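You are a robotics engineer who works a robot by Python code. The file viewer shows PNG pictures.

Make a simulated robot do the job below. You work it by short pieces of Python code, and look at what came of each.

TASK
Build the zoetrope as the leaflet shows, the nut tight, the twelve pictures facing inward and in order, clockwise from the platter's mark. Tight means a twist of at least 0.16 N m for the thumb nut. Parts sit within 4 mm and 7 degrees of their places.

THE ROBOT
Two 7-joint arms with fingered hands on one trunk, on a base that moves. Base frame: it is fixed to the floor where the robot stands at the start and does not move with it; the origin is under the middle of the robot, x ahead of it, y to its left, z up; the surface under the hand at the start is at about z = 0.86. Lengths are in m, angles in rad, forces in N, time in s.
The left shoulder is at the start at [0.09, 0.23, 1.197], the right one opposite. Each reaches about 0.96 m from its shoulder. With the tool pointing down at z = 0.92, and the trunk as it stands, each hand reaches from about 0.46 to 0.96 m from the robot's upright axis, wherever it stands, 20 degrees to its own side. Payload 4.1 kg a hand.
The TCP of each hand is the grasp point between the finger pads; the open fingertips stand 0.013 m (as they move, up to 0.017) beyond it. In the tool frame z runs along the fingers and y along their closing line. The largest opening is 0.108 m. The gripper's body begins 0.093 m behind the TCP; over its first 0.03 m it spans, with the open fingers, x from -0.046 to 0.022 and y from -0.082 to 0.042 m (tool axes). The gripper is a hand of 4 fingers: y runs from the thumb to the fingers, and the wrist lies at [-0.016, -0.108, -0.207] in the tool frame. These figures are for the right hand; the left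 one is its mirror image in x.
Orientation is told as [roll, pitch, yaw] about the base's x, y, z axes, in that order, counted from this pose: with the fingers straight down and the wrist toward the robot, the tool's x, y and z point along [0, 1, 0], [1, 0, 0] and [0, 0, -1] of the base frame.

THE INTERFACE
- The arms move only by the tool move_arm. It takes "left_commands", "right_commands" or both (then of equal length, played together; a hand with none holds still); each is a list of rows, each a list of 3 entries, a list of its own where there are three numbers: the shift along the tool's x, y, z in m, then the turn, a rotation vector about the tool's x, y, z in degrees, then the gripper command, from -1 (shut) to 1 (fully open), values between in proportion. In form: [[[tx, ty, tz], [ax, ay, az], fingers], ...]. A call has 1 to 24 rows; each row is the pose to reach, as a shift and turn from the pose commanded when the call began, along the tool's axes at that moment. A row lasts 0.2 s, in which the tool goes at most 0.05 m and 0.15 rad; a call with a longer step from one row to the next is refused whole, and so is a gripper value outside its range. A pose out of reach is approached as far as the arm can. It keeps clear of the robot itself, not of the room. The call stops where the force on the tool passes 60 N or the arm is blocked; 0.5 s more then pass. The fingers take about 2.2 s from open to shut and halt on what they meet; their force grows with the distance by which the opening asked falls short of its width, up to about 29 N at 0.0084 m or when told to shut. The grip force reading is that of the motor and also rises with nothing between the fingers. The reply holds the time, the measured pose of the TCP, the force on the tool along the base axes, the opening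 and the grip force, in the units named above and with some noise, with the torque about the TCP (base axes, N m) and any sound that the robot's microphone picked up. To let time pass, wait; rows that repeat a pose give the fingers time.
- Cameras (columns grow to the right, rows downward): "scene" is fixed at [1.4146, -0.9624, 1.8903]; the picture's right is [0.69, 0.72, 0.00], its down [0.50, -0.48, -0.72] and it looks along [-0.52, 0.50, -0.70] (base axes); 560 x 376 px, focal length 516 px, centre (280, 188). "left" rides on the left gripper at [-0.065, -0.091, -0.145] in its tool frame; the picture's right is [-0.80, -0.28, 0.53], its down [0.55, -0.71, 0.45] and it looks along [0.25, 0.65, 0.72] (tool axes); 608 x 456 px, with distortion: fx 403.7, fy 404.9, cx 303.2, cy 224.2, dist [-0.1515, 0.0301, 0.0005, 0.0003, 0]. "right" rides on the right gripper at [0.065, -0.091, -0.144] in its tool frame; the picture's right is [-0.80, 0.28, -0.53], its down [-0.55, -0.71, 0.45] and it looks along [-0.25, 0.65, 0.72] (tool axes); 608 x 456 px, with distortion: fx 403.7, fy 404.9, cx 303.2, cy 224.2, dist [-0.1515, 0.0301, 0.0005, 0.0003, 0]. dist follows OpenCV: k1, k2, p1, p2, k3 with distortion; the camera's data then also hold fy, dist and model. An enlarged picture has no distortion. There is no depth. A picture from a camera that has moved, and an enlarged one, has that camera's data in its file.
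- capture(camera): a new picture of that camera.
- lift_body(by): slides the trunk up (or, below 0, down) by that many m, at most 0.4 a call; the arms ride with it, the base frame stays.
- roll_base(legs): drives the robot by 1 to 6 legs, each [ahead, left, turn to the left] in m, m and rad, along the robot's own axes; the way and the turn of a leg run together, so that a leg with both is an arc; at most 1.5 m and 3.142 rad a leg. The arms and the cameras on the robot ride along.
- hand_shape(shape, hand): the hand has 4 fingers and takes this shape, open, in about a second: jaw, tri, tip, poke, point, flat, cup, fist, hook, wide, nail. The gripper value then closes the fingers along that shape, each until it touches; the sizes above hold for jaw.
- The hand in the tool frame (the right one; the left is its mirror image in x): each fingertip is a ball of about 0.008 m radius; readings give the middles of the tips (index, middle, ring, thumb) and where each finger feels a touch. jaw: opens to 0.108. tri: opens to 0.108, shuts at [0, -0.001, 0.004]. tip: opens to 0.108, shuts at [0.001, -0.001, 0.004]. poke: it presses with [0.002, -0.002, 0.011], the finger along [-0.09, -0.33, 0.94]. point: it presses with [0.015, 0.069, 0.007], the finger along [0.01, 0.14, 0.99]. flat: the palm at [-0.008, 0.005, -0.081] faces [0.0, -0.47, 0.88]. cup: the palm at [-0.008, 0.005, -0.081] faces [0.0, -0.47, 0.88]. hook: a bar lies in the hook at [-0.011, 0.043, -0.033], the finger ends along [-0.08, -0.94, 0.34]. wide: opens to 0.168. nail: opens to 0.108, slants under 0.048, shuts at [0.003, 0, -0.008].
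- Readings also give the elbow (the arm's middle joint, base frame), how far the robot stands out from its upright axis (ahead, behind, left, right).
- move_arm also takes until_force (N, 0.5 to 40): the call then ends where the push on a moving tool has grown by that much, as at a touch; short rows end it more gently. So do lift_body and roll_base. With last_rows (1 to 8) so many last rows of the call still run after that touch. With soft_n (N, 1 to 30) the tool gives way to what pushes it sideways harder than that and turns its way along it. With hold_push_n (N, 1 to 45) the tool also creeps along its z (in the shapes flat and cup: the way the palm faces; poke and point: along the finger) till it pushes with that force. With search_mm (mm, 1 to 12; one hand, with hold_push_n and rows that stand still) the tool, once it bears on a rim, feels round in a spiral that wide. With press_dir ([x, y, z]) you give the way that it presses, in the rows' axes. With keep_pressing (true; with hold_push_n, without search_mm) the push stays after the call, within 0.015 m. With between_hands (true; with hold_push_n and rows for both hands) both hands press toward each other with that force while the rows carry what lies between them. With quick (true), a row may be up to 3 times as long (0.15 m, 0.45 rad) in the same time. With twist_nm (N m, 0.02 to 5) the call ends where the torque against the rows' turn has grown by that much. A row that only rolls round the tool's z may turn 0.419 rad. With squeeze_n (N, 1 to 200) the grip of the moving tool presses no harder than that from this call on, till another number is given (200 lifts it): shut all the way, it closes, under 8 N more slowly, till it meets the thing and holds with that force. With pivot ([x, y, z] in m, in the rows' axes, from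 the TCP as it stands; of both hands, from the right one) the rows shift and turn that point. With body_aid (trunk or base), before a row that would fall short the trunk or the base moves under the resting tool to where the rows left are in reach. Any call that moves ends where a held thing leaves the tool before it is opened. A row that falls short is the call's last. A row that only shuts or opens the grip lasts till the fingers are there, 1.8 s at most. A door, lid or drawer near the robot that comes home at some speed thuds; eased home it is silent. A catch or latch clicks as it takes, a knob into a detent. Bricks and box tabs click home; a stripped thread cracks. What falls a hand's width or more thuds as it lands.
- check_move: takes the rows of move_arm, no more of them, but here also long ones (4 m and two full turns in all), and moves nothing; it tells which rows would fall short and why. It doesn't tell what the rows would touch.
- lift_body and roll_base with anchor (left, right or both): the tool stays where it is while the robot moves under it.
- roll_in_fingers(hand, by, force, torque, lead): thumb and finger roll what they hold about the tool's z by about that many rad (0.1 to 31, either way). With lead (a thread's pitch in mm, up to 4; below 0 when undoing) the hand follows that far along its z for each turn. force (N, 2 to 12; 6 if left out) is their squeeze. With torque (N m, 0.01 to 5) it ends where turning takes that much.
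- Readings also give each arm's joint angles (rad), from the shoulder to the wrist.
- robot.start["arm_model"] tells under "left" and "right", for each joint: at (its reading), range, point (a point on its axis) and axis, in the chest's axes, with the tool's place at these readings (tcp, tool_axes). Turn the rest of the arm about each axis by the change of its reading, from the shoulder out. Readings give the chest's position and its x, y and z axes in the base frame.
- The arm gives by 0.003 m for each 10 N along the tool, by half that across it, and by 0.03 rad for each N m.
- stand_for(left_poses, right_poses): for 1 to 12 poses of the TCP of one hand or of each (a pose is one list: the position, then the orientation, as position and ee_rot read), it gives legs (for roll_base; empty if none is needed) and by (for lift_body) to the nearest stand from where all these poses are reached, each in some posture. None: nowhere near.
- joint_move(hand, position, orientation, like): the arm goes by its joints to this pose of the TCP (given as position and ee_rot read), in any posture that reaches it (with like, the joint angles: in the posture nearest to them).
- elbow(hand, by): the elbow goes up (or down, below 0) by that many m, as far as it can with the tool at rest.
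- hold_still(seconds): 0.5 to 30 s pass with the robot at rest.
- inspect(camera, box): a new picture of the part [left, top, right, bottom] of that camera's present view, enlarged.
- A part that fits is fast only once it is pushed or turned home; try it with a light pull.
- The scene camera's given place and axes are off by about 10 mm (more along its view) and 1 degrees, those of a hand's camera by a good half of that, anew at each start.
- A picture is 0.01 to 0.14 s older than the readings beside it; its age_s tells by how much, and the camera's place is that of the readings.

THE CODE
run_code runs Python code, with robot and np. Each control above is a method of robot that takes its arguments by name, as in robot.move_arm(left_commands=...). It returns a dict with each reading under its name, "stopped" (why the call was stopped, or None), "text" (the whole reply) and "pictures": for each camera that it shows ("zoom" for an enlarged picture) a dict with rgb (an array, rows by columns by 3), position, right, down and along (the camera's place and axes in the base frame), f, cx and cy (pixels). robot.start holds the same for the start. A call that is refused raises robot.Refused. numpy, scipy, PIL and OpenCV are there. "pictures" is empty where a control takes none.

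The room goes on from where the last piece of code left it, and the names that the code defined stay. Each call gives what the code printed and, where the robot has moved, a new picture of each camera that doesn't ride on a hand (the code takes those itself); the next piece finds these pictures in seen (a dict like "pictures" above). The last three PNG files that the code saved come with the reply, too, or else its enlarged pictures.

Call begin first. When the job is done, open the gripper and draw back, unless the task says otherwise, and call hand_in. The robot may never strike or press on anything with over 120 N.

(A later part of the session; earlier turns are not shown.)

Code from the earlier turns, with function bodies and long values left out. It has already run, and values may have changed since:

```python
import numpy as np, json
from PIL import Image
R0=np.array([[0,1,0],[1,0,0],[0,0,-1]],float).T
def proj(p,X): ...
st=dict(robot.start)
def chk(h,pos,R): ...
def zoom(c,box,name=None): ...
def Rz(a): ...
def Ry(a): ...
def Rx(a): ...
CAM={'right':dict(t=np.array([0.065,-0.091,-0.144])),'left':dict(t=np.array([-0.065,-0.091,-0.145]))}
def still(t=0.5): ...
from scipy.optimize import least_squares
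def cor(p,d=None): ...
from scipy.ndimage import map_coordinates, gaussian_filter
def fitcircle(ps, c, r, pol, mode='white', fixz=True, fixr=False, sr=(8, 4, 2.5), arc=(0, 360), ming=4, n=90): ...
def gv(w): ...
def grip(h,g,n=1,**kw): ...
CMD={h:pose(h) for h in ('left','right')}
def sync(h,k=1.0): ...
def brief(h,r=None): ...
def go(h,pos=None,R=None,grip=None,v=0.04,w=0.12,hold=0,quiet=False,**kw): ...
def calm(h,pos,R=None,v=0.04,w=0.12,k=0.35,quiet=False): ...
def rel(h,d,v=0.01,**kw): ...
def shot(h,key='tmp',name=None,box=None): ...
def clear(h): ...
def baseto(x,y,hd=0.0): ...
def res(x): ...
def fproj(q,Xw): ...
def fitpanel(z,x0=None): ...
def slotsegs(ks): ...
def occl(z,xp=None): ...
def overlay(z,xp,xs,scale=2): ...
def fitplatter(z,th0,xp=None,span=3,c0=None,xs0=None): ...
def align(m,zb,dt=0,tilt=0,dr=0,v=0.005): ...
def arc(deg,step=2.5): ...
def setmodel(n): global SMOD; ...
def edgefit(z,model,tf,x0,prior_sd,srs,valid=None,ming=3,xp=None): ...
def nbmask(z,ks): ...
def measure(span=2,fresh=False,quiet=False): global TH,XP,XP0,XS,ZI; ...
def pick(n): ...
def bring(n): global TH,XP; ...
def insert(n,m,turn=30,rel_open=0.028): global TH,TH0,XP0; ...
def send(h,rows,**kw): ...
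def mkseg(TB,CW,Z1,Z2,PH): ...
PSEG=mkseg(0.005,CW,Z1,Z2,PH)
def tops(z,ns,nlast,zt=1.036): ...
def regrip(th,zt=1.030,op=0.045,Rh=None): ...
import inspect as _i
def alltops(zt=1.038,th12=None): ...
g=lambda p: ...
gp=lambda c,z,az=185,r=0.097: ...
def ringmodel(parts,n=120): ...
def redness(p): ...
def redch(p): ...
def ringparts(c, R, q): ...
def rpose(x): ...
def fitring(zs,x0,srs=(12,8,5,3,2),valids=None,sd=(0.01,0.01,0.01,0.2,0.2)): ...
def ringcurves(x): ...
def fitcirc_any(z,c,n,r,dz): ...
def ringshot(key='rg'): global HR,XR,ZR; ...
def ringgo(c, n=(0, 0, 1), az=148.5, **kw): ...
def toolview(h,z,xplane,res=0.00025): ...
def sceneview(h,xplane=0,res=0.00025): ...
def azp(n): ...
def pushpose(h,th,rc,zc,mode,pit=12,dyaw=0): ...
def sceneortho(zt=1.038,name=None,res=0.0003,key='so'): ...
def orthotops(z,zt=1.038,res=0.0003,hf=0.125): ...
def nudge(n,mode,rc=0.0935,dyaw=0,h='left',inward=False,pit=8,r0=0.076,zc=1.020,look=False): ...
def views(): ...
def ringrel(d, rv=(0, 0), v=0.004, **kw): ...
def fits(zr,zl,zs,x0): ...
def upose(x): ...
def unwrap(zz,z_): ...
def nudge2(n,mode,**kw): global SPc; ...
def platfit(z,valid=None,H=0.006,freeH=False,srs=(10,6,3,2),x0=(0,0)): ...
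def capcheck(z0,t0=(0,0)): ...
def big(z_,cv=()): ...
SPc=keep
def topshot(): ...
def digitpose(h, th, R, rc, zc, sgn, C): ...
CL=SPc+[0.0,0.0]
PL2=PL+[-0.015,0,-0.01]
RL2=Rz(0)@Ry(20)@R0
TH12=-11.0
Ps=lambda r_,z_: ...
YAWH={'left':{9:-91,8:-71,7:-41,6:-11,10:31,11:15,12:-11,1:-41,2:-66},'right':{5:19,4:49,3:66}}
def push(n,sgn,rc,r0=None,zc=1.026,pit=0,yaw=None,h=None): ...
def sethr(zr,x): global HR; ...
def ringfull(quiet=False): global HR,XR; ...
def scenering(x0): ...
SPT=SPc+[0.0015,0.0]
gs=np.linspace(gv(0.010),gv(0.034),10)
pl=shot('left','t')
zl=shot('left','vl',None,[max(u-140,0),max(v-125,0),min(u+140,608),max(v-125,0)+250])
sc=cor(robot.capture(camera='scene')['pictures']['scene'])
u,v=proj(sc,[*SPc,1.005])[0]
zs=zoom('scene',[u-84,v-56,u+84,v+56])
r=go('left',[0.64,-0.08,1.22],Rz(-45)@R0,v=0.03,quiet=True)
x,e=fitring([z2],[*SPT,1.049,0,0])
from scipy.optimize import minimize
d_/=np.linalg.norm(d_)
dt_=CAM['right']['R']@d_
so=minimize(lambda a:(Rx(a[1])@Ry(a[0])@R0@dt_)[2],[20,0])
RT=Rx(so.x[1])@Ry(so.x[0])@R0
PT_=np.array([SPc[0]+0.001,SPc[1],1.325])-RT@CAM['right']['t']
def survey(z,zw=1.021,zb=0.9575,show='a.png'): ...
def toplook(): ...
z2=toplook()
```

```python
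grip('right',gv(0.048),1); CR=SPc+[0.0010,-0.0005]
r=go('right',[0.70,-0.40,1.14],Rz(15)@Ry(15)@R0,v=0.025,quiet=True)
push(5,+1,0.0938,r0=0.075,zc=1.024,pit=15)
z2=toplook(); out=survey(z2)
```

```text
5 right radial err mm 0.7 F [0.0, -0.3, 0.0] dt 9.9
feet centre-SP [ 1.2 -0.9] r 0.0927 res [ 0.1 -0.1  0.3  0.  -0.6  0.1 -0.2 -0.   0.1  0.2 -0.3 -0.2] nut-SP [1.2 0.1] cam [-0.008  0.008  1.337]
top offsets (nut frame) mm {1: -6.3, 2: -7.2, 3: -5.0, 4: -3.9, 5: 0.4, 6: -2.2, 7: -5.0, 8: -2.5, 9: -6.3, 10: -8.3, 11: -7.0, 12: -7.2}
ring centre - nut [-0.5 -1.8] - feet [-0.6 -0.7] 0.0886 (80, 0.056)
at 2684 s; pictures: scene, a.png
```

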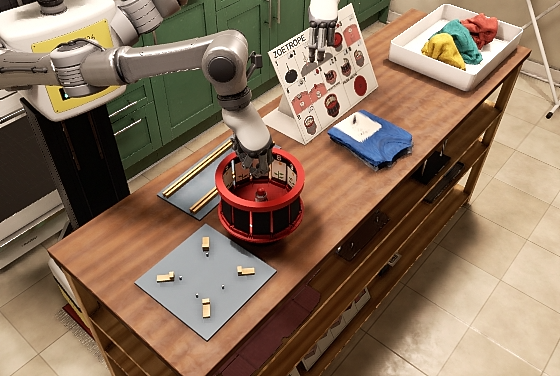

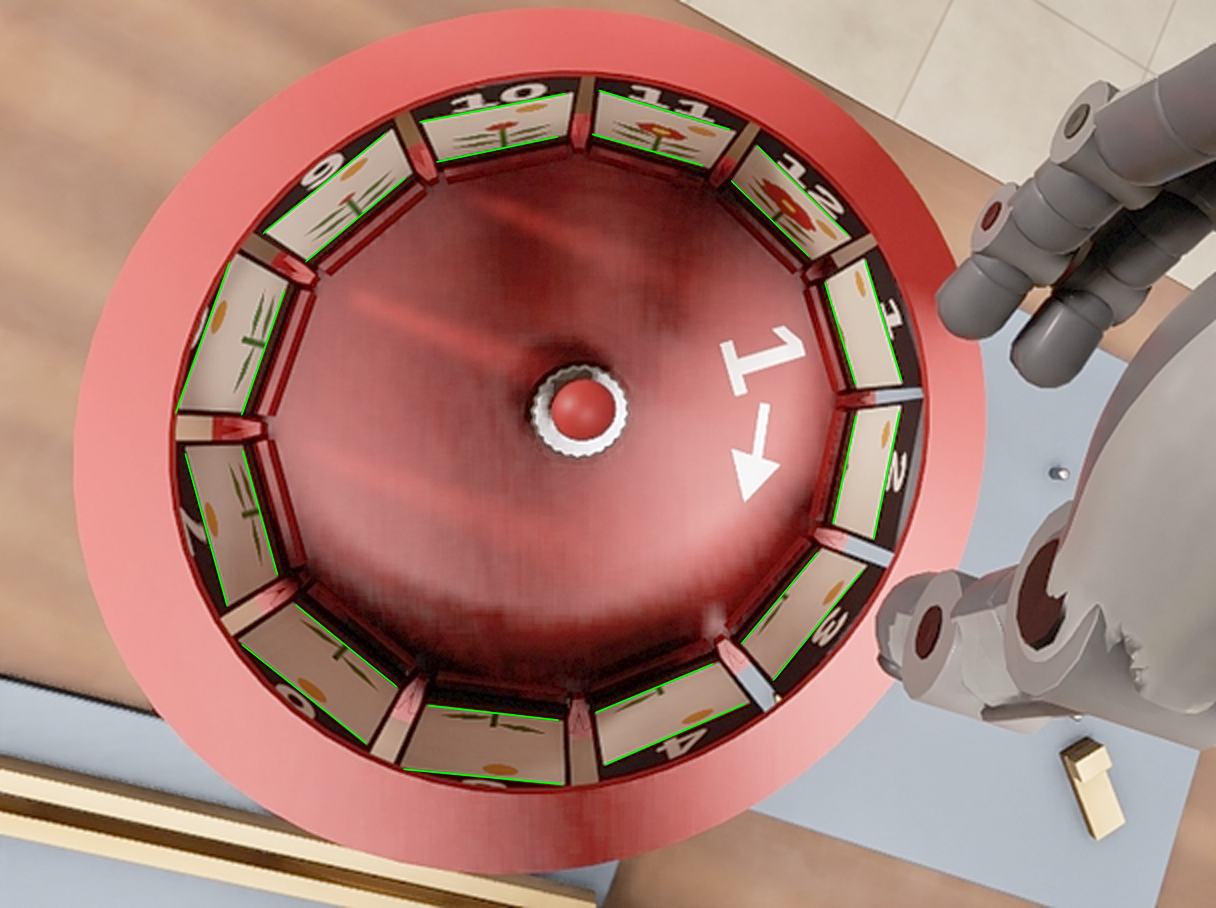

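```python
r=go('right',[0.70,-0.44,1.14],Rz(30)@Ry(15)@R0,v=0.025,quiet=True)
push(4,+1,0.0936,r0=0.075,zc=1.024,pit=15); push(3,+1,0.0936,r0=0.075,zc=1.024,pit=15)
r=go('right',[0.68,-0.62,1.17],Rz(30)@R0,v=0.035,quiet=True)
push(7,+1,0.0936,r0=0.075,zc=1.024,pit=15); push(9,+1,0.0938,r0=0.075,zc=1.024,pit=15)
r=go('left',[0.68,-0.12,1.19],Rz(-45)@R0,v=0.035,quiet=True)
z2=toplook(); out=survey(z2)
```

```text
4 right radial err mm 0.0 F [-0.5, -0.3, 0.0] dt 9.3
3 right radial err mm 0.4 F [-0.9, 0.0, 0.0] dt 9.5
7 left radial err mm -0.3 F [0.2, -0.7, -0.1] dt 11.9
9 left radial err mm -0.5 F [-0.7, 0.4, 0.8] dt 10.8
feet centre-SP [ 0.5 -0.5] r 0.0929 res [ 0.1 -0.1 -0.   0.2 -0.4  0.2 -0.1  0.1 -0.2  0.1  0.  -0.1] nut-SP [0.7 0.6] cam [-0.008  0.009  1.338]
top offsets (nut frame) mm {1: -7.6, 2: -7.4, 3: -2.7, 4: -1.6, 5: 1.0, 6: -2.1, 7: 0.7, 8: -2.3, 9: -1.6, 10: -8.5, 11: -6.9, 12: -7.9}
ring centre - nut [-1.7 -0.2] - feet [-1.5  0.8] 0.0886 (80, 0.016)
at 2736 s; pictures: scene, a.png
```

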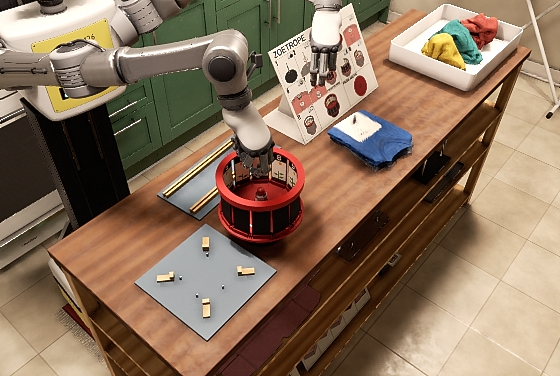

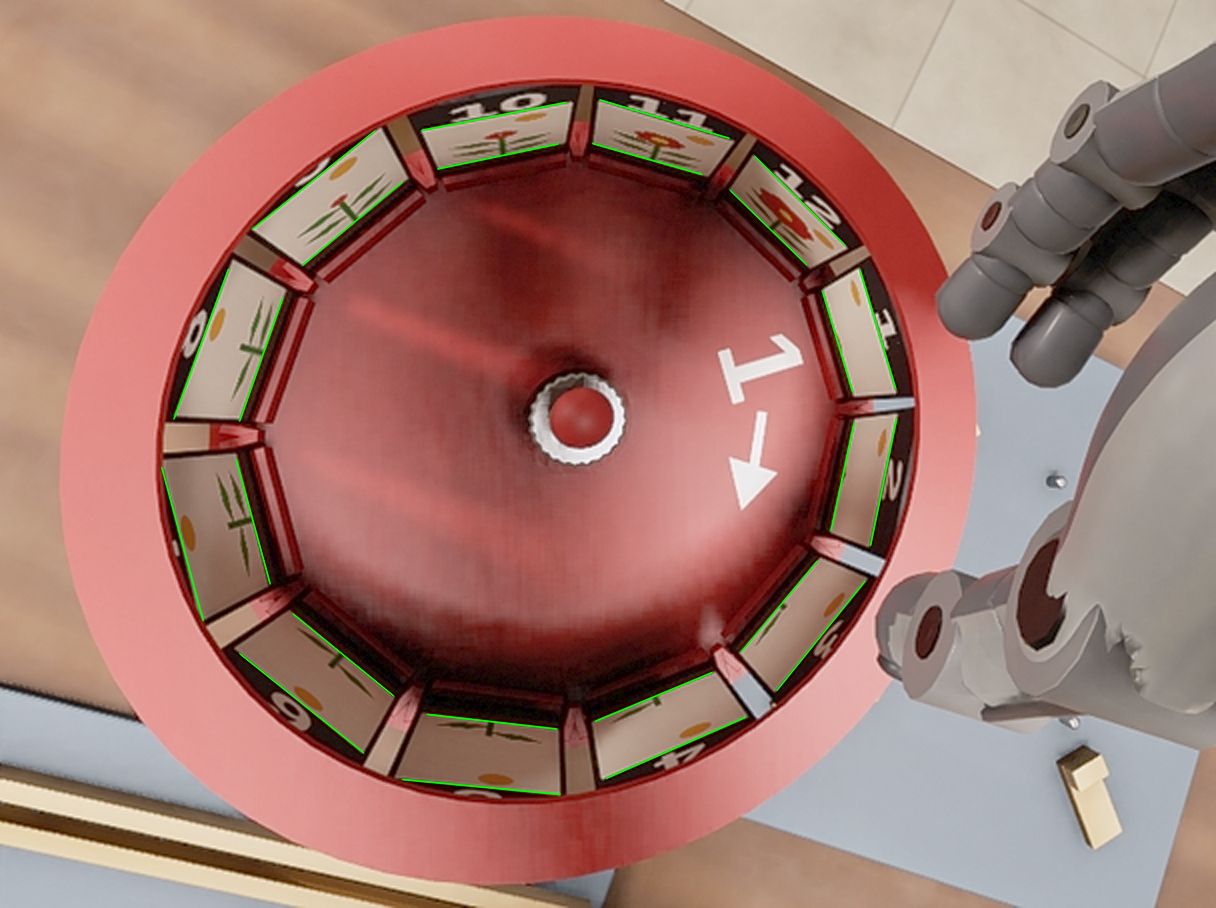

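```python
r=go('right',[0.68,-0.64,1.19],Rz(20)@R0,v=0.035,quiet=True)
push(10,+1,0.0938,r0=0.075,zc=1.024,pit=-12,yaw=36)
for n in (11,12,1,2): push(n,+1,0.0938,r0=0.075,zc=1.024,pit=-12)
r=go('left',[0.72,-0.25,1.19],None,v=0.035,quiet=True)
r=go('left',[0.68,-0.12,1.19],Rz(-45)@R0,v=0.035,quiet=True)
z2=toplook(); out=survey(z2)
```

```text
10 left radial err mm 1.1 F [0.1, 0.1, 0.1] dt 12.2
11 left radial err mm -1.1 F [-0.1, 0.5, -0.8] dt 9.2
12 left radial err mm -1.1 F [-0.1, 0.1, -0.6] dt 9.8
1 left radial err mm -0.3 F [0.4, 0.4, -0.6] dt 11.2
2 left radial err mm -0.1 F [0.4, -0.3, -0.8] dt 10.0
feet centre-SP [ 18.1 -14.7] r 0.1027 res [ 19.8  23.4  14.5  -0.  -14.7  -4.5 -13.    0.1  -7.8  -0.1  12.3  23.4] nut-SP [ 13.3 -17.3] cam [-0.012  0.014  1.338]
top offsets (nut frame) mm {1: -39.1, 2: -13.8, 3: -7.8, 4: -2.0, 5: -6.1, 6: 27.1, 7: 17.4, 8: 28.5, 9: -3.3, 10: -14.9, 11: -3.1, 12: -21.7}
ring centre - nut [1.6 0.6] - feet [-3.2 -2. ] 0.0896 (81, 0.094)
at 2797 s; pictures: scene, a.png
```

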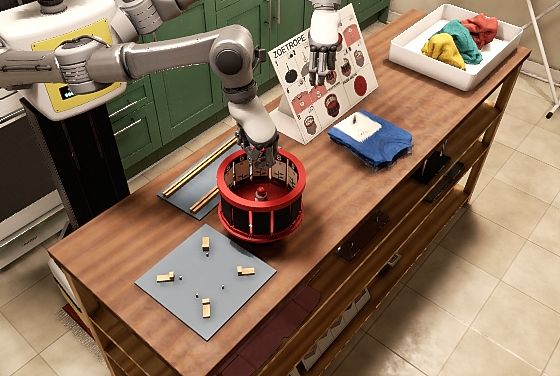

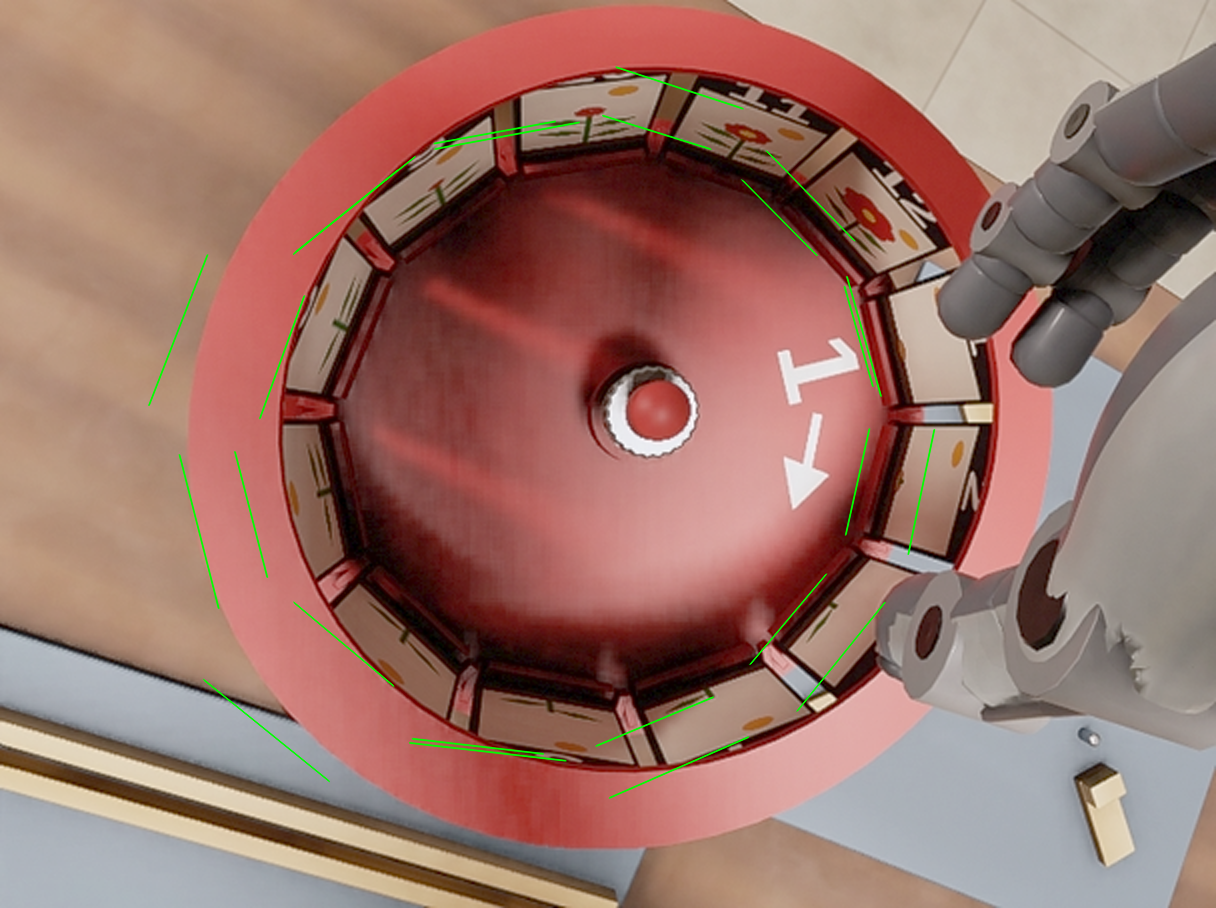

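```python
still(1.0); brief('right'); print(st['right_joint angles'])
z2=shot('right','top2',None,[5,140,300,440]); out=survey(z2)
```

```text
r t 2798.4 p [ 0.7675 -0.4191  1.1564] d [-1.5  2.4  1.8] rot [0.025 0.38  0.022] F [  3.1 -11.3   2.6] T [ 1.16  0.43 -0.16] w 0.0461 gf 0.1
[1.908, 0.171, -1.286, 0.527, 1.62, -1.576, 0.744]
feet centre-SP [ 2.  -2.9] r 0.0944 res [-6.1  0.1 -5.5 -1.5  3.1  4.8 -0.  -5.   0.1  3.9 -1.6 -0. ] nut-SP [  7.8 -11.3] cam [-0.011  0.012  1.337]
top offsets (nut frame) mm {1: -32.1, 2: -5.8, 3: -4.0, 4: -1.0, 5: -7.3, 6: -2.7, 7: 20.0, 8: -4.4, 9: -4.3, 10: 1.9, 11: -1.8, 12: -14.2}
ring centre - nut [1.6 0.8] - feet [ 7.5 -7.7] 0.089 (80, 0.066)
at 2798 s; pictures: scene, a.png
```

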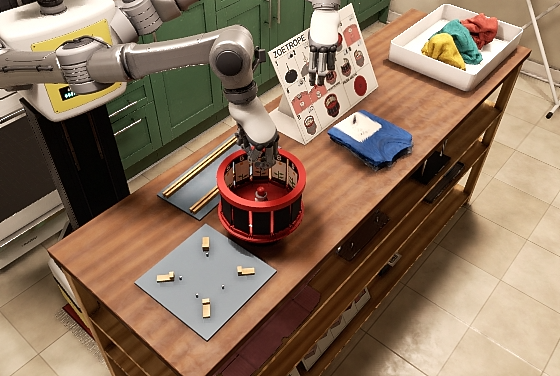

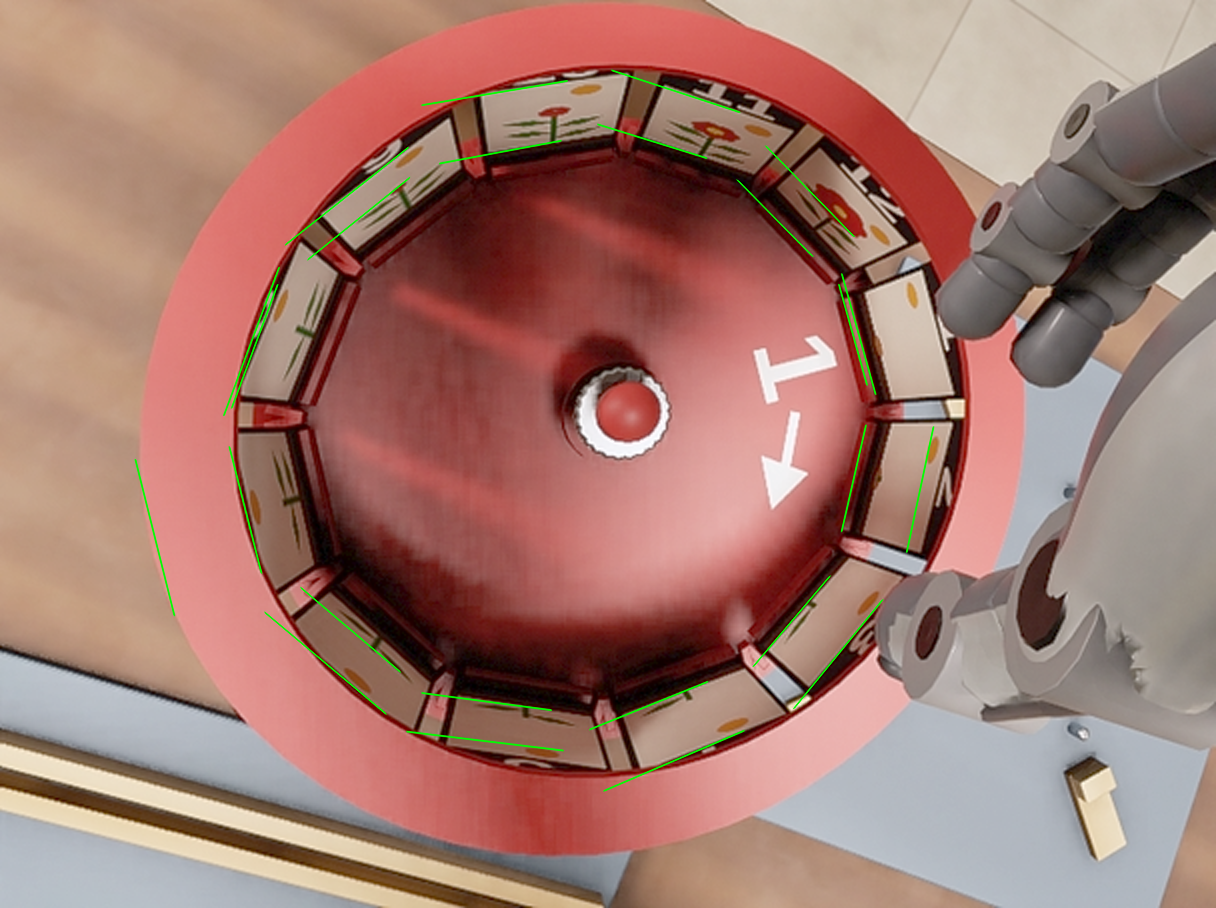

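```python
still(); brief('right'); brief('left'); print(st['right_joint angles'],st['right_elbow'], st['robot x, y, heading'])
sync('right'); r=go('right',[0.70,-0.56,1.19],Rz(15)@R0,v=0.02,hold=3); print(r['stopped'], r['right_joint angles'], r['right_elbow'])
```

```text
r t 2798.9 p [ 0.7566 -0.3987  1.1519] d [-12.4  22.8  -2.7] rot [0.019 0.388 0.067] F [-5.4 11.8 -2.2] T [-1.14 -0.38  0.2 ] w 0.0461 gf 0.0
l t 2798.9 p [ 0.6818 -0.1205  1.1918] d [ 1.8 -0.5  1.8] rot [ 0.003  0.004 -0.788] F [ 0.9 -2.9 -0.1] T [0.31 0.02 0.02] w 0.045 gf 0.1
[1.929, 0.119, -1.281, 0.478, 1.63, -1.583, 0.703] [0.4582, -0.5754, 1.287] [0.0233, -0.4822, 0.002]
r t 2802.0 p [ 0.7033 -0.5801  1.1925] d [  3.3 -20.1   2.5] rot [0.009 0.012 0.203] F [-0.2 -0.1  0.2] T [-0.02 -0.01  0.01] w 0.0461 gf 0.0
None [1.768, 0.96, -1.267, 1.773, 1.414, -1.332, 1.052] [0.4293, -0.8943, 1.3127]
at 2802 s; pictures: scene
```

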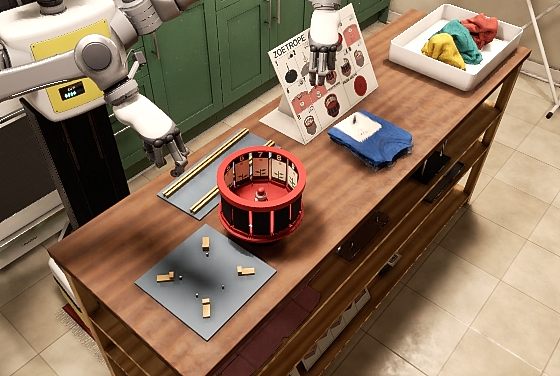

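```python
still(1.5); brief('right'); brief('left'); print(st['right_joint angles'],st['right_elbow'],st['left_joint angles'],st['left_elbow'])
print(clear('left'))
```

```text
r t 2803.5 p [ 0.7033 -0.5803  1.1926] d [  3.3 -20.3   2.6] rot [0.009 0.012 0.203] F [-1.   0.  -0.1] T [-0.01 -0.02  0.02] w 0.0461 gf 0.0
l t 2803.5 p [ 0.6811 -0.1198  1.1919] d [1.1 0.2 1.9] rot [ 0.003  0.004 -0.785] F [-0.7  0.3 -0.4] T [ 0.04 -0.01  0.01] w 0.045 gf 0.1
[1.768, 0.96, -1.267, 1.772, 1.414, -1.332, 1.052] [0.4293, -0.8943, 1.3127] [1.714, 1.405, -1.323, 1.55, 2.061, -1.189, -0.248] [0.3137, 0.0518, 1.3134]
(np.float64(0.225), array([0.3446, 0.0489, 1.3304]))
at 2804 s; pictures: scene
```

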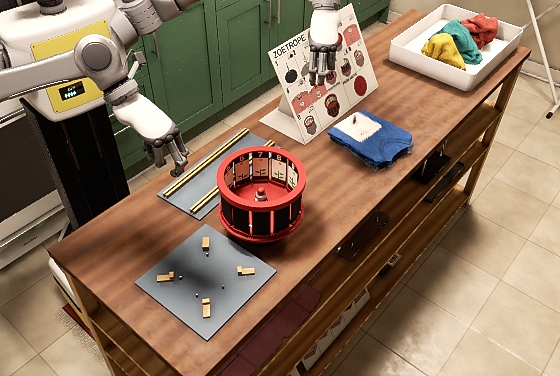

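```python
sync('right'); sync('left')
r=baseto(0.022,-0.35); brief('right'); brief('left'); print(clear('left'), st['right_joint angles'], st['right_elbow'])
c=chk('right',PT_,RT); print(c['text'][:600])
```

```text
None [0.024, -0.3419, 0.003]
r t 2806.0 p [ 0.7015 -0.4464  1.1935] d [0. 0. 0.] rot [0.009 0.012 0.203] F [ 0.4 -0.2  0.6] T [ 0.    0.01 -0.01] w 0.0461 gf 0.0
l t 2806.0 p [0.6808 0.0135 1.1923] d [0. 0. 0.] rot [ 0.003  0.004 -0.785] F [-1.  -0.2  0.5] T [ 0.02 -0.02  0.  ] w 0.045 gf 0.0
(np.float64(0.222), array([0.3342, 0.1845, 1.3284])) [1.78, 0.956, -1.265, 1.791, 1.41, -1.344, 1.075] [0.4278, -0.7566, 1.3138]
every row is in reach
right fingertips at the last pose, as now bent (base frame): [[0.796, -0.41, 1.138], [0.797, -0.429, 1.137], [0.786, -0.45, 1.209], [0.739, -0.424, 1.163]]
at 2806 s; pictures: scene
```

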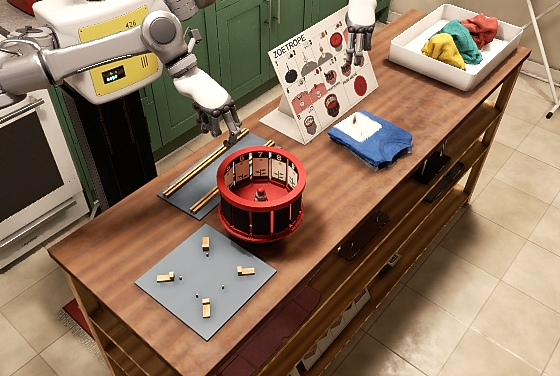

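```python
r=go('right',PT_,RT,v=0.015,w=0.08,hold=3); still(1.0); brief('right'); print(st['right_joint angles'])
z2=shot('right','top2',None,[5,140,300,440]); out=survey(z2)
```

```text
r t 2808.1 p [ 0.7696 -0.4199  1.1542] d [ 0.6  1.6 -0.4] rot [0.039 0.407 0.017] F [ 0.2 -0.1 -0.2] T [0.   0.03 0.  ] w 0.0461 gf 0.0
r t 2809.1 p [ 0.7694 -0.4204  1.1545] d [ 0.4  1.1 -0.1] rot [0.039 0.407 0.017] F [ 0.1 -0.4  0.2] T [ 0.01 -0.02  0.05] w 0.0461 gf 0.0
[1.813, 0.56, -1.297, 1.007, 1.658, -1.581, 0.834]
feet centre-SP [ 1.7 -1.8] r 0.0928 res [-0.   0.1  0.3 -0.1 -0.2 -0.1  0.2  0.   0.1 -0.2  0.2 -0.3] nut-SP [ 1.5 -1.2] cam [-0.003  0.007  1.338]
top offsets (nut frame) mm {1: -1.4, 2: -2.3, 3: -4.7, 4: -2.1, 5: -4.5, 6: -2.4, 7: -2.0, 8: -2.4, 9: -2.1, 10: 1.4, 11: -1.2, 12: -1.5}
ring centre - nut [1.6 1.1] - feet [1.4 1.7] 0.0885 (82, 0.055)
at 2809 s; pictures: scene, a.png
```

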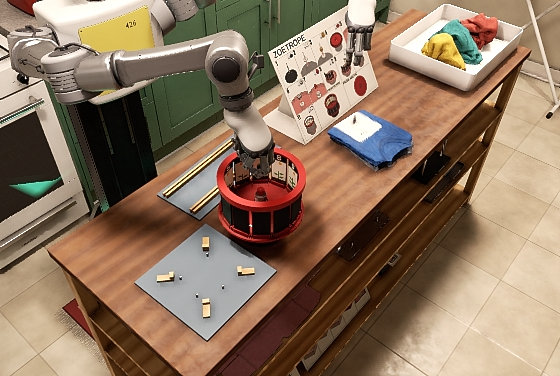

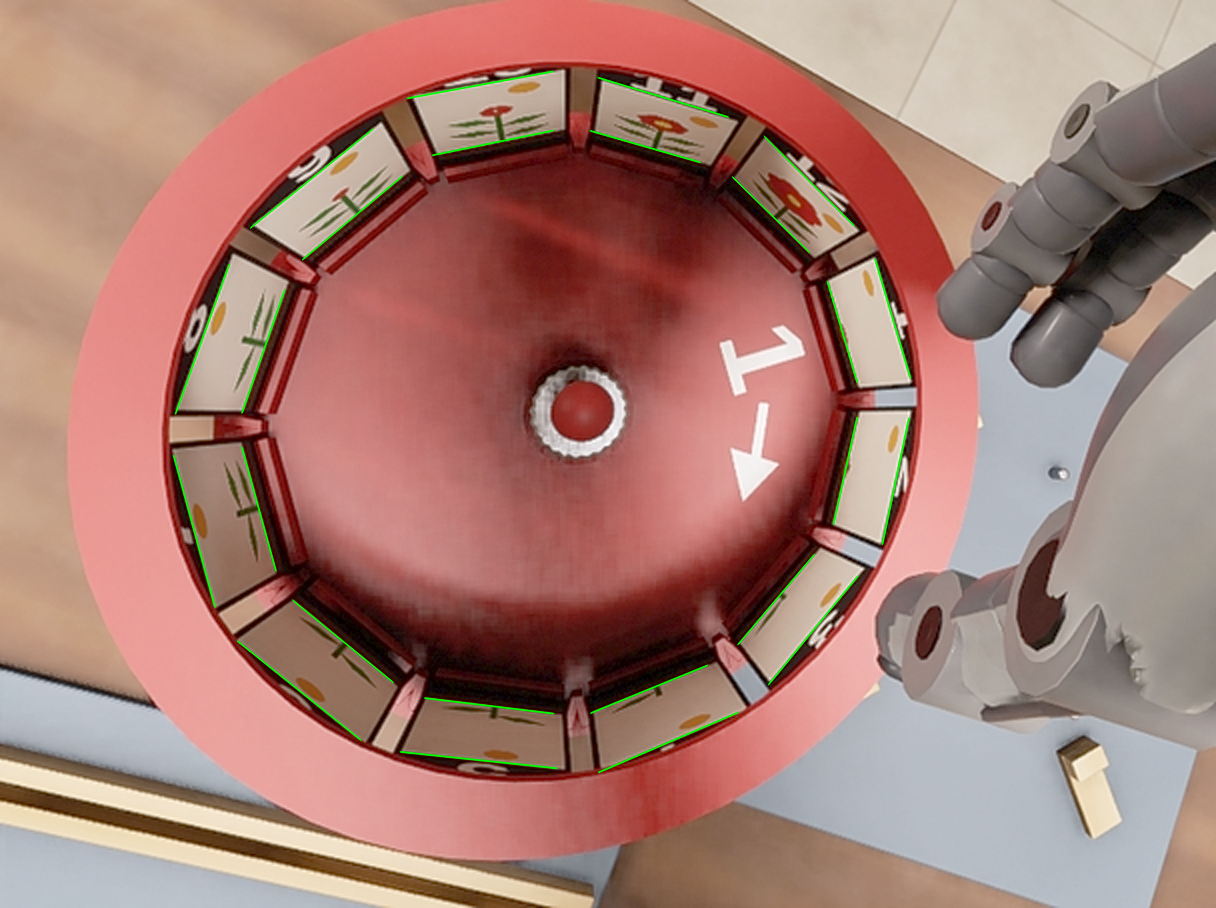

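```python
still(30); brief('right')
z3=shot('right','top3',None,[5,140,300,440]); out3=survey(z3,show=None); print((out3-out).round(2))
```

```text
r t 2839.1 p [ 0.7694 -0.4204  1.1545] d [ 0.4  1.1 -0.1] rot [0.039 0.407 0.017] F [ 0.2 -0.5 -0.9] T [ 0.    0.01 -0.04] w 0.0461 gf 0.0
feet centre-SP [ 1.7 -1.8] r 0.0929 res [ 0.   0.1  0.3 -0.2 -0.3 -0.   0.2  0.   0.1 -0.3  0.1 -0.2] nut-SP [ 1.5 -1.2] cam [-0.003  0.007  1.338]
top offsets (nut frame) mm {1: -1.2, 2: -2.3, 3: -4.7, 4: -2.2, 5: -4.5, 6: -2.3, 7: -1.8, 8: -2.3, 9: -2.1, 10: 1.1, 11: -1.2, 12: -1.4}
ring centre - nut [1.6 1.1] - feet [1.4 1.7] 0.0885 (82, 0.064)
[ 0.15  0.   -0.   -0.04 -0.05  0.12  0.26  0.13  0.   -0.26 -0.02  0.05]
at 2839 s; pictures: scene, 2645_zoom.png
```

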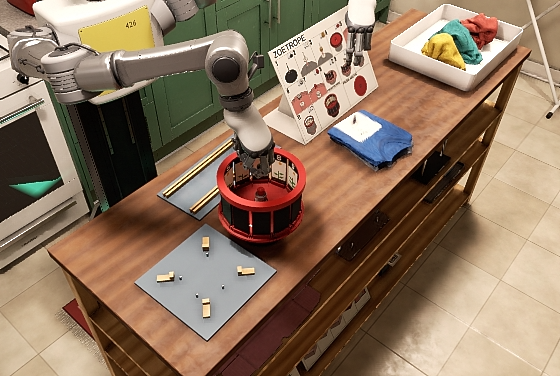

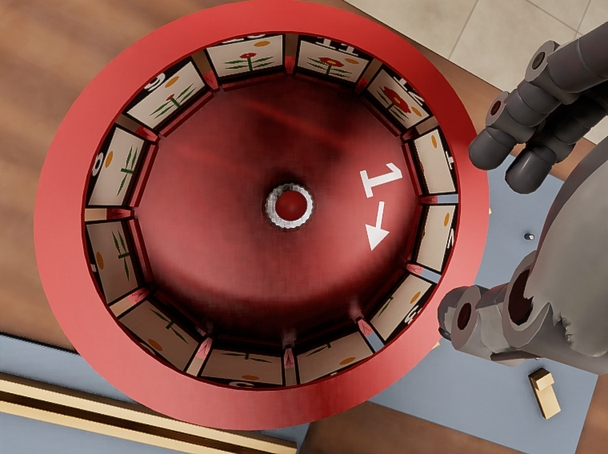

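```python
import os,glob
print(sorted([f for f in glob.glob('*.png') if not f[0].isdigit()]))
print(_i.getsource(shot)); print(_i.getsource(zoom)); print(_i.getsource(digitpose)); print(YAWH, CL, CR)
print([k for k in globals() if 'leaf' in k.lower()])
z=robot.inspect(camera='scene',box=[255,0,385,145])
```

```text
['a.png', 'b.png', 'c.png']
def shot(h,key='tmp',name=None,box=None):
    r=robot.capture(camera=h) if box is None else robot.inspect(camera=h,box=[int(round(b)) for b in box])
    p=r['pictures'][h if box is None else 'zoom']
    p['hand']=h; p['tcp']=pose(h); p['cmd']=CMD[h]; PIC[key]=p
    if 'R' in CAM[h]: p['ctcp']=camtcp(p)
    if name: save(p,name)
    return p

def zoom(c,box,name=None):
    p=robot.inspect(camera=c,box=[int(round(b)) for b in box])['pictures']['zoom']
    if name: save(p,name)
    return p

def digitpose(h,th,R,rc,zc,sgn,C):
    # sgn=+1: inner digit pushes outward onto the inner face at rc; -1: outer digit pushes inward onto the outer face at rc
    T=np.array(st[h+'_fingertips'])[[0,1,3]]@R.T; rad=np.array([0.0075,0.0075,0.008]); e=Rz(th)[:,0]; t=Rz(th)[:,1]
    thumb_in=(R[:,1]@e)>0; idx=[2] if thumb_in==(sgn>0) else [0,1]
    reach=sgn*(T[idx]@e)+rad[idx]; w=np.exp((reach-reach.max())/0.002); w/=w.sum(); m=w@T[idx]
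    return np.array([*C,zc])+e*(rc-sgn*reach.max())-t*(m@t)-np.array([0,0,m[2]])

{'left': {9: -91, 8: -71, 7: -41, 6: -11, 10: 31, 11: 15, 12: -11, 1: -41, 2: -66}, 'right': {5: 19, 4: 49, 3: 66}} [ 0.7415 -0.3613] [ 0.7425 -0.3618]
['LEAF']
at 2839 s; pictures: 2647_zoom.png
```

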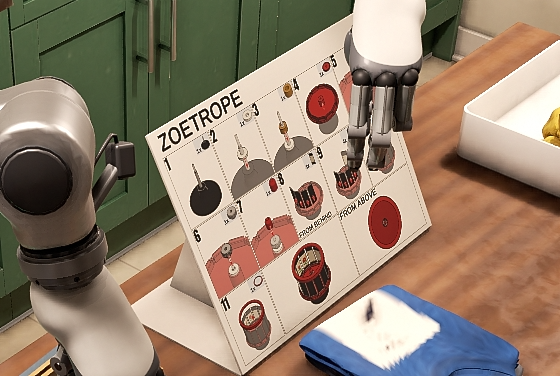

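```python
za=zoom('scene',[295,85,365,140]); 
zb_=zoom('scene',[205,140,325,250])
print(za['rgb'].shape, zb_['rgb'].shape)
Image.fromarray(za['rgb']).resize((za['rgb'].shape[1]*2,za['rgb'].shape[0]*2),Image.LANCZOS).save('a.png')
Image.fromarray(zb_['rgb']).resize((zb_['rgb'].shape[1]*2,zb_['rgb'].shape[0]*2),Image.LANCZOS).save('b.png')
```

```text
(376, 560, 3) (376, 560, 3)
at 2839 s; pictures: a.png, b.png
```

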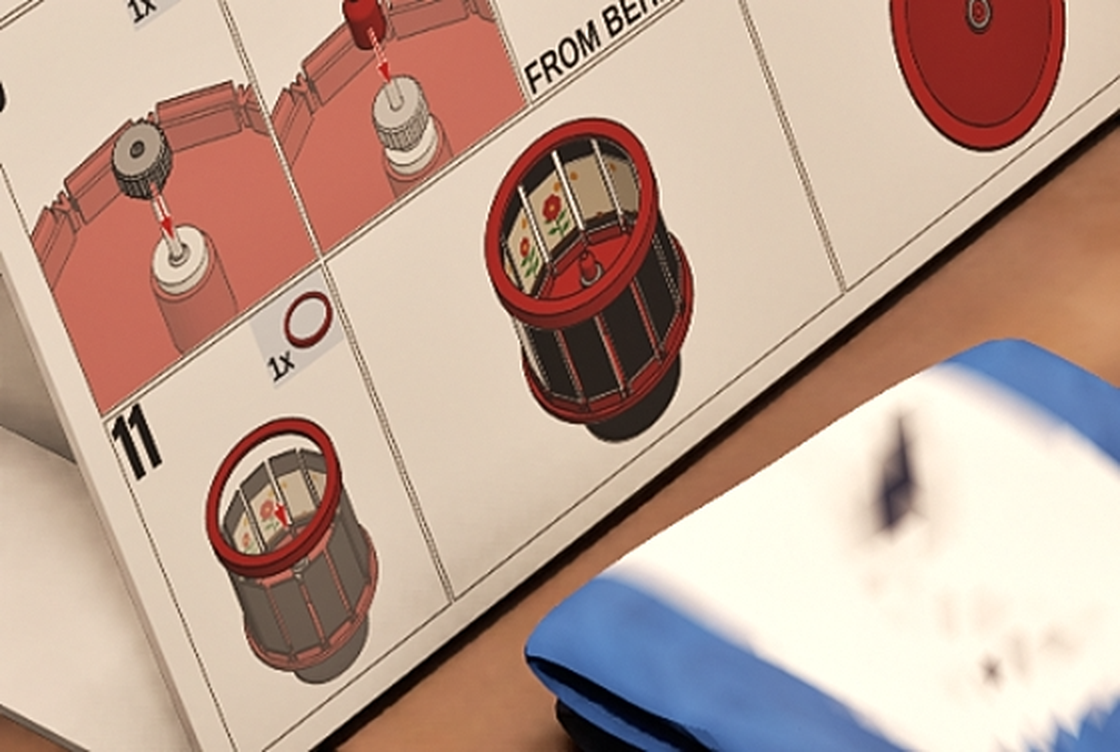

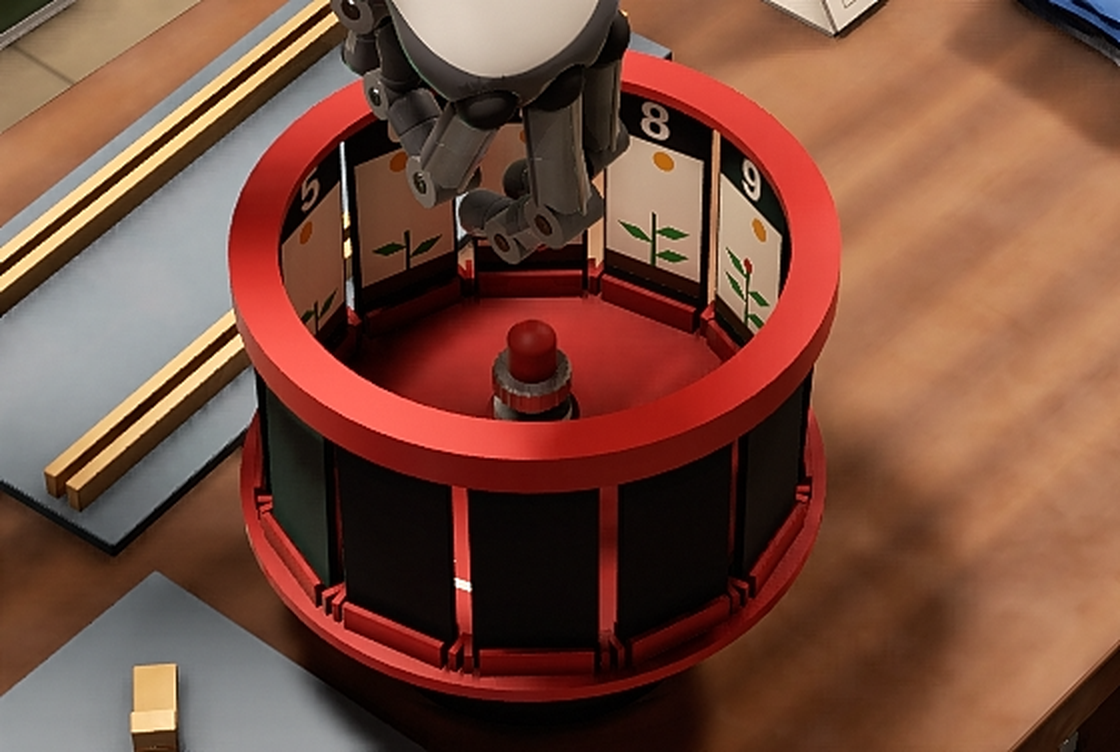

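```python
sync('right',0.5)
r=go('right',[0.70,-0.42,1.15],Rz(19)@Ry(15)@R0,v=0.015,w=0.08,hold=2); assert not r['stopped']
push(5,+1,0.0940,r0=0.075,zc=1.024,pit=15); brief('right'); print(st['right_joint angles'])
```

```text
r t 2840.6 p [ 0.7004 -0.419   1.1494] d [ 0.4  1.  -0.6] rot [-0.002  0.262  0.33 ] F [ 0.1 -0.1  0.2] T [ 0.01  0.01 -0.03] w 0.0461 gf 0.1
5 right radial err mm -1.1 F [0.2, -0.7, 0.1] dt 11.0
r t 2851.6 p [ 0.6469 -0.3959  1.0864] d [-0.2  1.3  0.7] rot [-0.002  0.262  0.335] F [-0.1 -0.5 -0.8] T [ 0.   -0.02 -0.03] w 0.0461 gf 0.0
[1.693, 0.831, -1.3, 1.841, 1.506, -1.381, 1.058]
at 2852 s; pictures: scene
```

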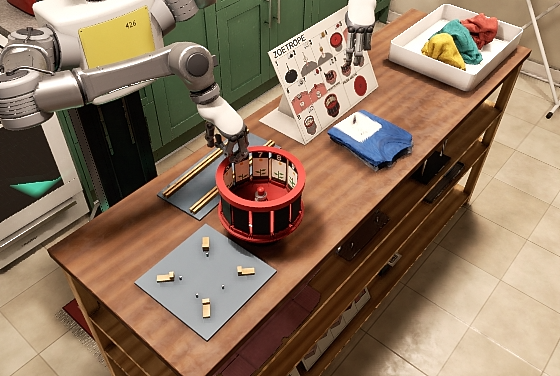

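```python
push(3,+1,0.0940,r0=0.075,zc=1.024,pit=15); brief('right'); print(st['right_joint angles'])
P=CMD['right'][0]; go('right',[P[0],P[1],1.125],None,v=0.015,quiet=True)
r=go('right',PT_,RT,v=0.015,w=0.08,hold=3,quiet=True); still(1.0); brief('right'); print(st['right_joint angles'])
z4=shot('right','top4',None,[5,140,300,440]); out4=survey(z4)
```

```text
3 right radial err mm 0.8 F [0.4, 0.1, 0.2] dt 10.7
r t 2862.3 p [ 0.7097 -0.4583  1.0853] d [-1.3 -1.  -0.7] rot [-0.003  0.26   1.147] F [ 0.2 -0.3  0.2] T [0.02 0.   0.  ] w 0.0461 gf 0.1
[1.6, 0.819, -1.166, 1.484, 1.784, -1.367, -0.131]
r t 2868.1 p [ 0.7689 -0.4218  1.154 ] d [-0.1 -0.3 -0.6] rot [0.037 0.405 0.015] F [-0.7 -0.2 -0.2] T [ 0.    0.   -0.01] w 0.0461 gf 0.1
[1.834, 0.569, -1.34, 1.012, 1.695, -1.562, 0.833]
feet centre-SP [ 1.4 -1.8] r 0.0929 res [ 0.1  0.3 -0.1 -0.  -0.2  0.1  0.2 -0.1  0.1 -0.1  0.1 -0.2] nut-SP [ 1.3 -0.9] cam [-0.004  0.006  1.338]
top offsets (nut frame) mm {1: -1.4, 2: -1.5, 3: 1.3, 4: -2.0, 5: 1.0, 6: -2.2, 7: -2.4, 8: -2.2, 9: -2.0, 10: -1.9, 11: -1.3, 12: -1.3}
ring centre - nut [-0.9 -1.1] - feet [-1.  -0.2] 0.0886 (82, 0.076)
at 2868 s; pictures: scene, a.png
```

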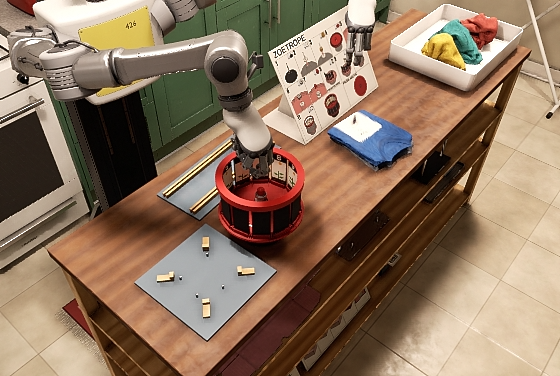

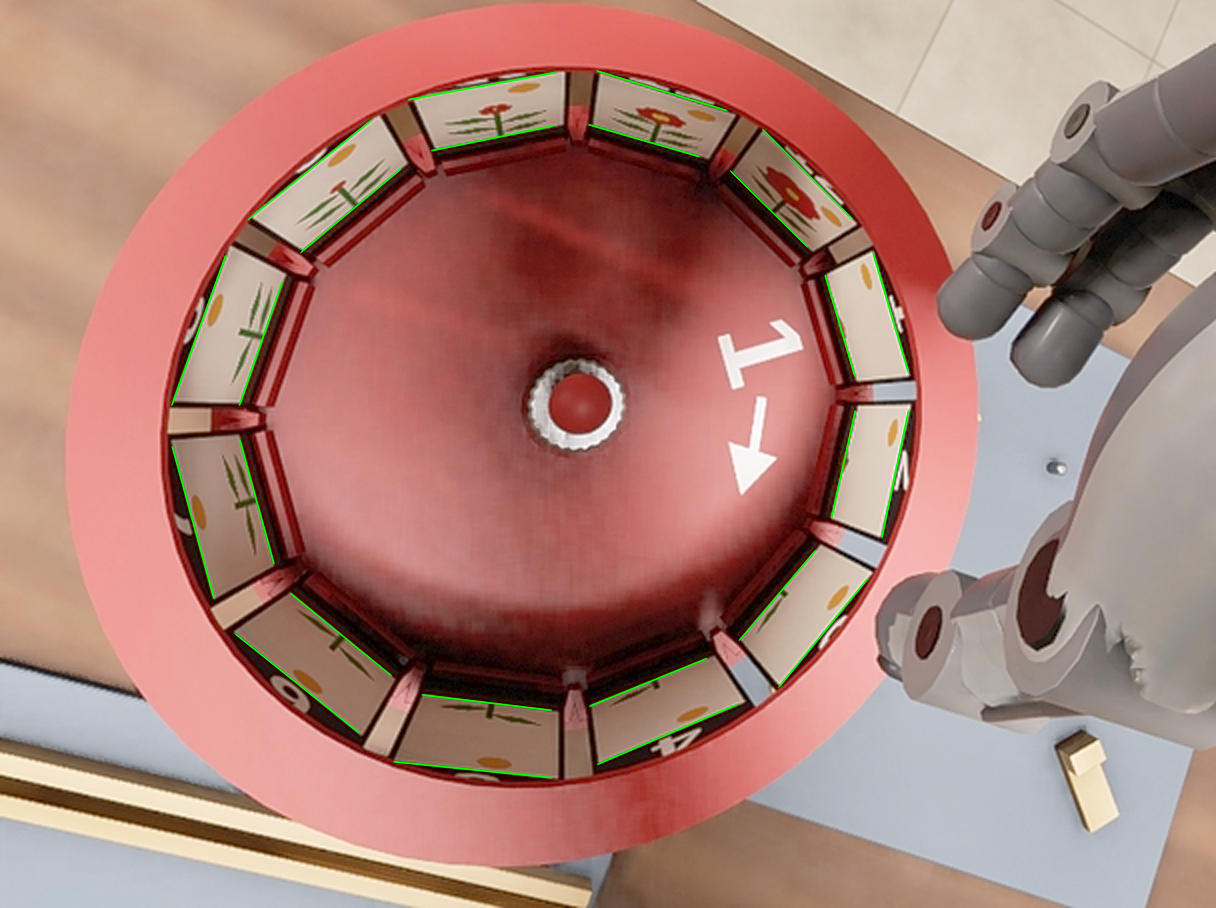

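```python
still(20); z5=shot('right','top5',None,[5,140,300,440]); out5=survey(z5,show=None); print((out5-out4).round(2))
sync('right',0.5)
r=go('right',[0.70,-0.50,1.21],Rz(12)@R0,v=0.015,w=0.08,hold=1); assert not r['stopped']
r=go('right',[0.62,-0.62,1.21],Rz(10)@R0,v=0.015,w=0.08,hold=3); print(r['stopped'],r['right_joint angles'])
```

```text
feet centre-SP [ 1.5 -1.8] r 0.0928 res [ 0.1  0.3 -0.1  0.  -0.6  0.   0.2  0.  -0.1 -0.1  0.2 -0.3] nut-SP [ 1.3 -0.9] cam [-0.004  0.006  1.338]
top offsets (nut frame) mm {1: -1.4, 2: -1.5, 3: 1.3, 4: -1.9, 5: 1.0, 6: -2.2, 7: -2.5, 8: -2.3, 9: -2.1, 10: -2.0, 11: -1.3, 12: -1.4}
ring centre - nut [-0.9 -1.2] - feet [-1.1 -0.3] 0.0886 (82, 0.073)
[ 0.    0.04  0.07  0.12 -0.    0.08 -0.1  -0.11 -0.11 -0.08 -0.07 -0.08]
r t 2890.4 p [ 0.6992 -0.5001  1.2105] d [-0.8 -0.1  0.5] rot [-0.001 -0.002  0.208] F [ 0.2 -0.1  0.4] T [ 0.05 -0.02  0.03] w 0.0461 gf 0.0
r t 2893.2 p [ 0.6173 -0.6202  1.2111] d [-2.7 -0.2  1.1] rot [ 0.003 -0.003  0.175] F [ 0.9 -0.4 -0.4] T [-0.03  0.   -0.02] w 0.0461 gf 0.1
None [1.752, 1.44, -1.232, 2.087, 1.559, -1.304, 0.927]
at 2893 s; pictures: scene, 2672_zoom.png
```

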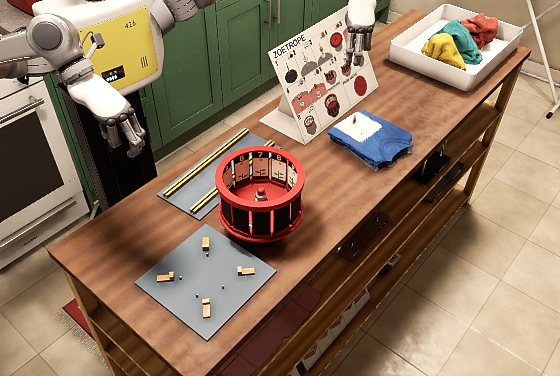

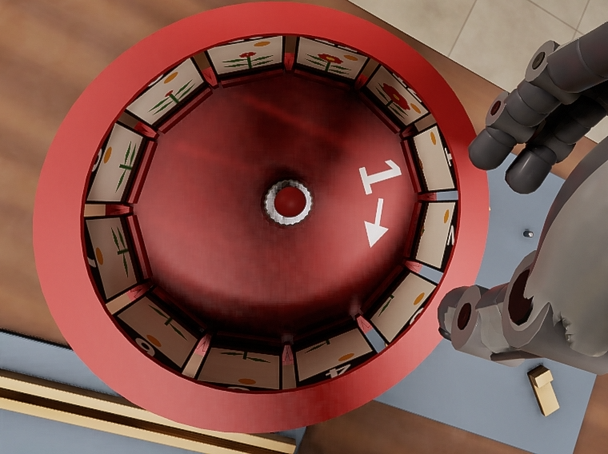

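```python
grip('right',1.0,2); grip('left',1.0,2); still(5); brief('right'); brief('left')
zb_=zoom('scene',[200,135,330,250]); Image.fromarray(zb_['rgb']).resize((1120,752),Image.LANCZOS).save('a.png')
p0=robot.start['pictures']['scene']['rgb']; p1=robot.capture(camera='scene')['pictures']['scene']['rgb']
Image.fromarray(np.vstack([p0,p1])).resize((840,1128),Image.LANCZOS).save('b.png')
```

```text
r t 2901.5 p [ 0.6174 -0.62    1.2111] d [-2.6  0.   1.1] rot [ 0.003 -0.003  0.175] F [-0.6  0.3  0.9] T [-0.02  0.   -0.04] w 0.1058 gf 0.1
l t 2901.5 p [0.6801 0.015  1.1916] d [-0.7  1.5 -0.7] rot [ 0.004  0.004 -0.785] F [-0.3  0.2 -0.6] T [0.02 0.   0.  ] w 0.1045 gf 0.0
at 2902 s; pictures: scene, a.png, b.png
```

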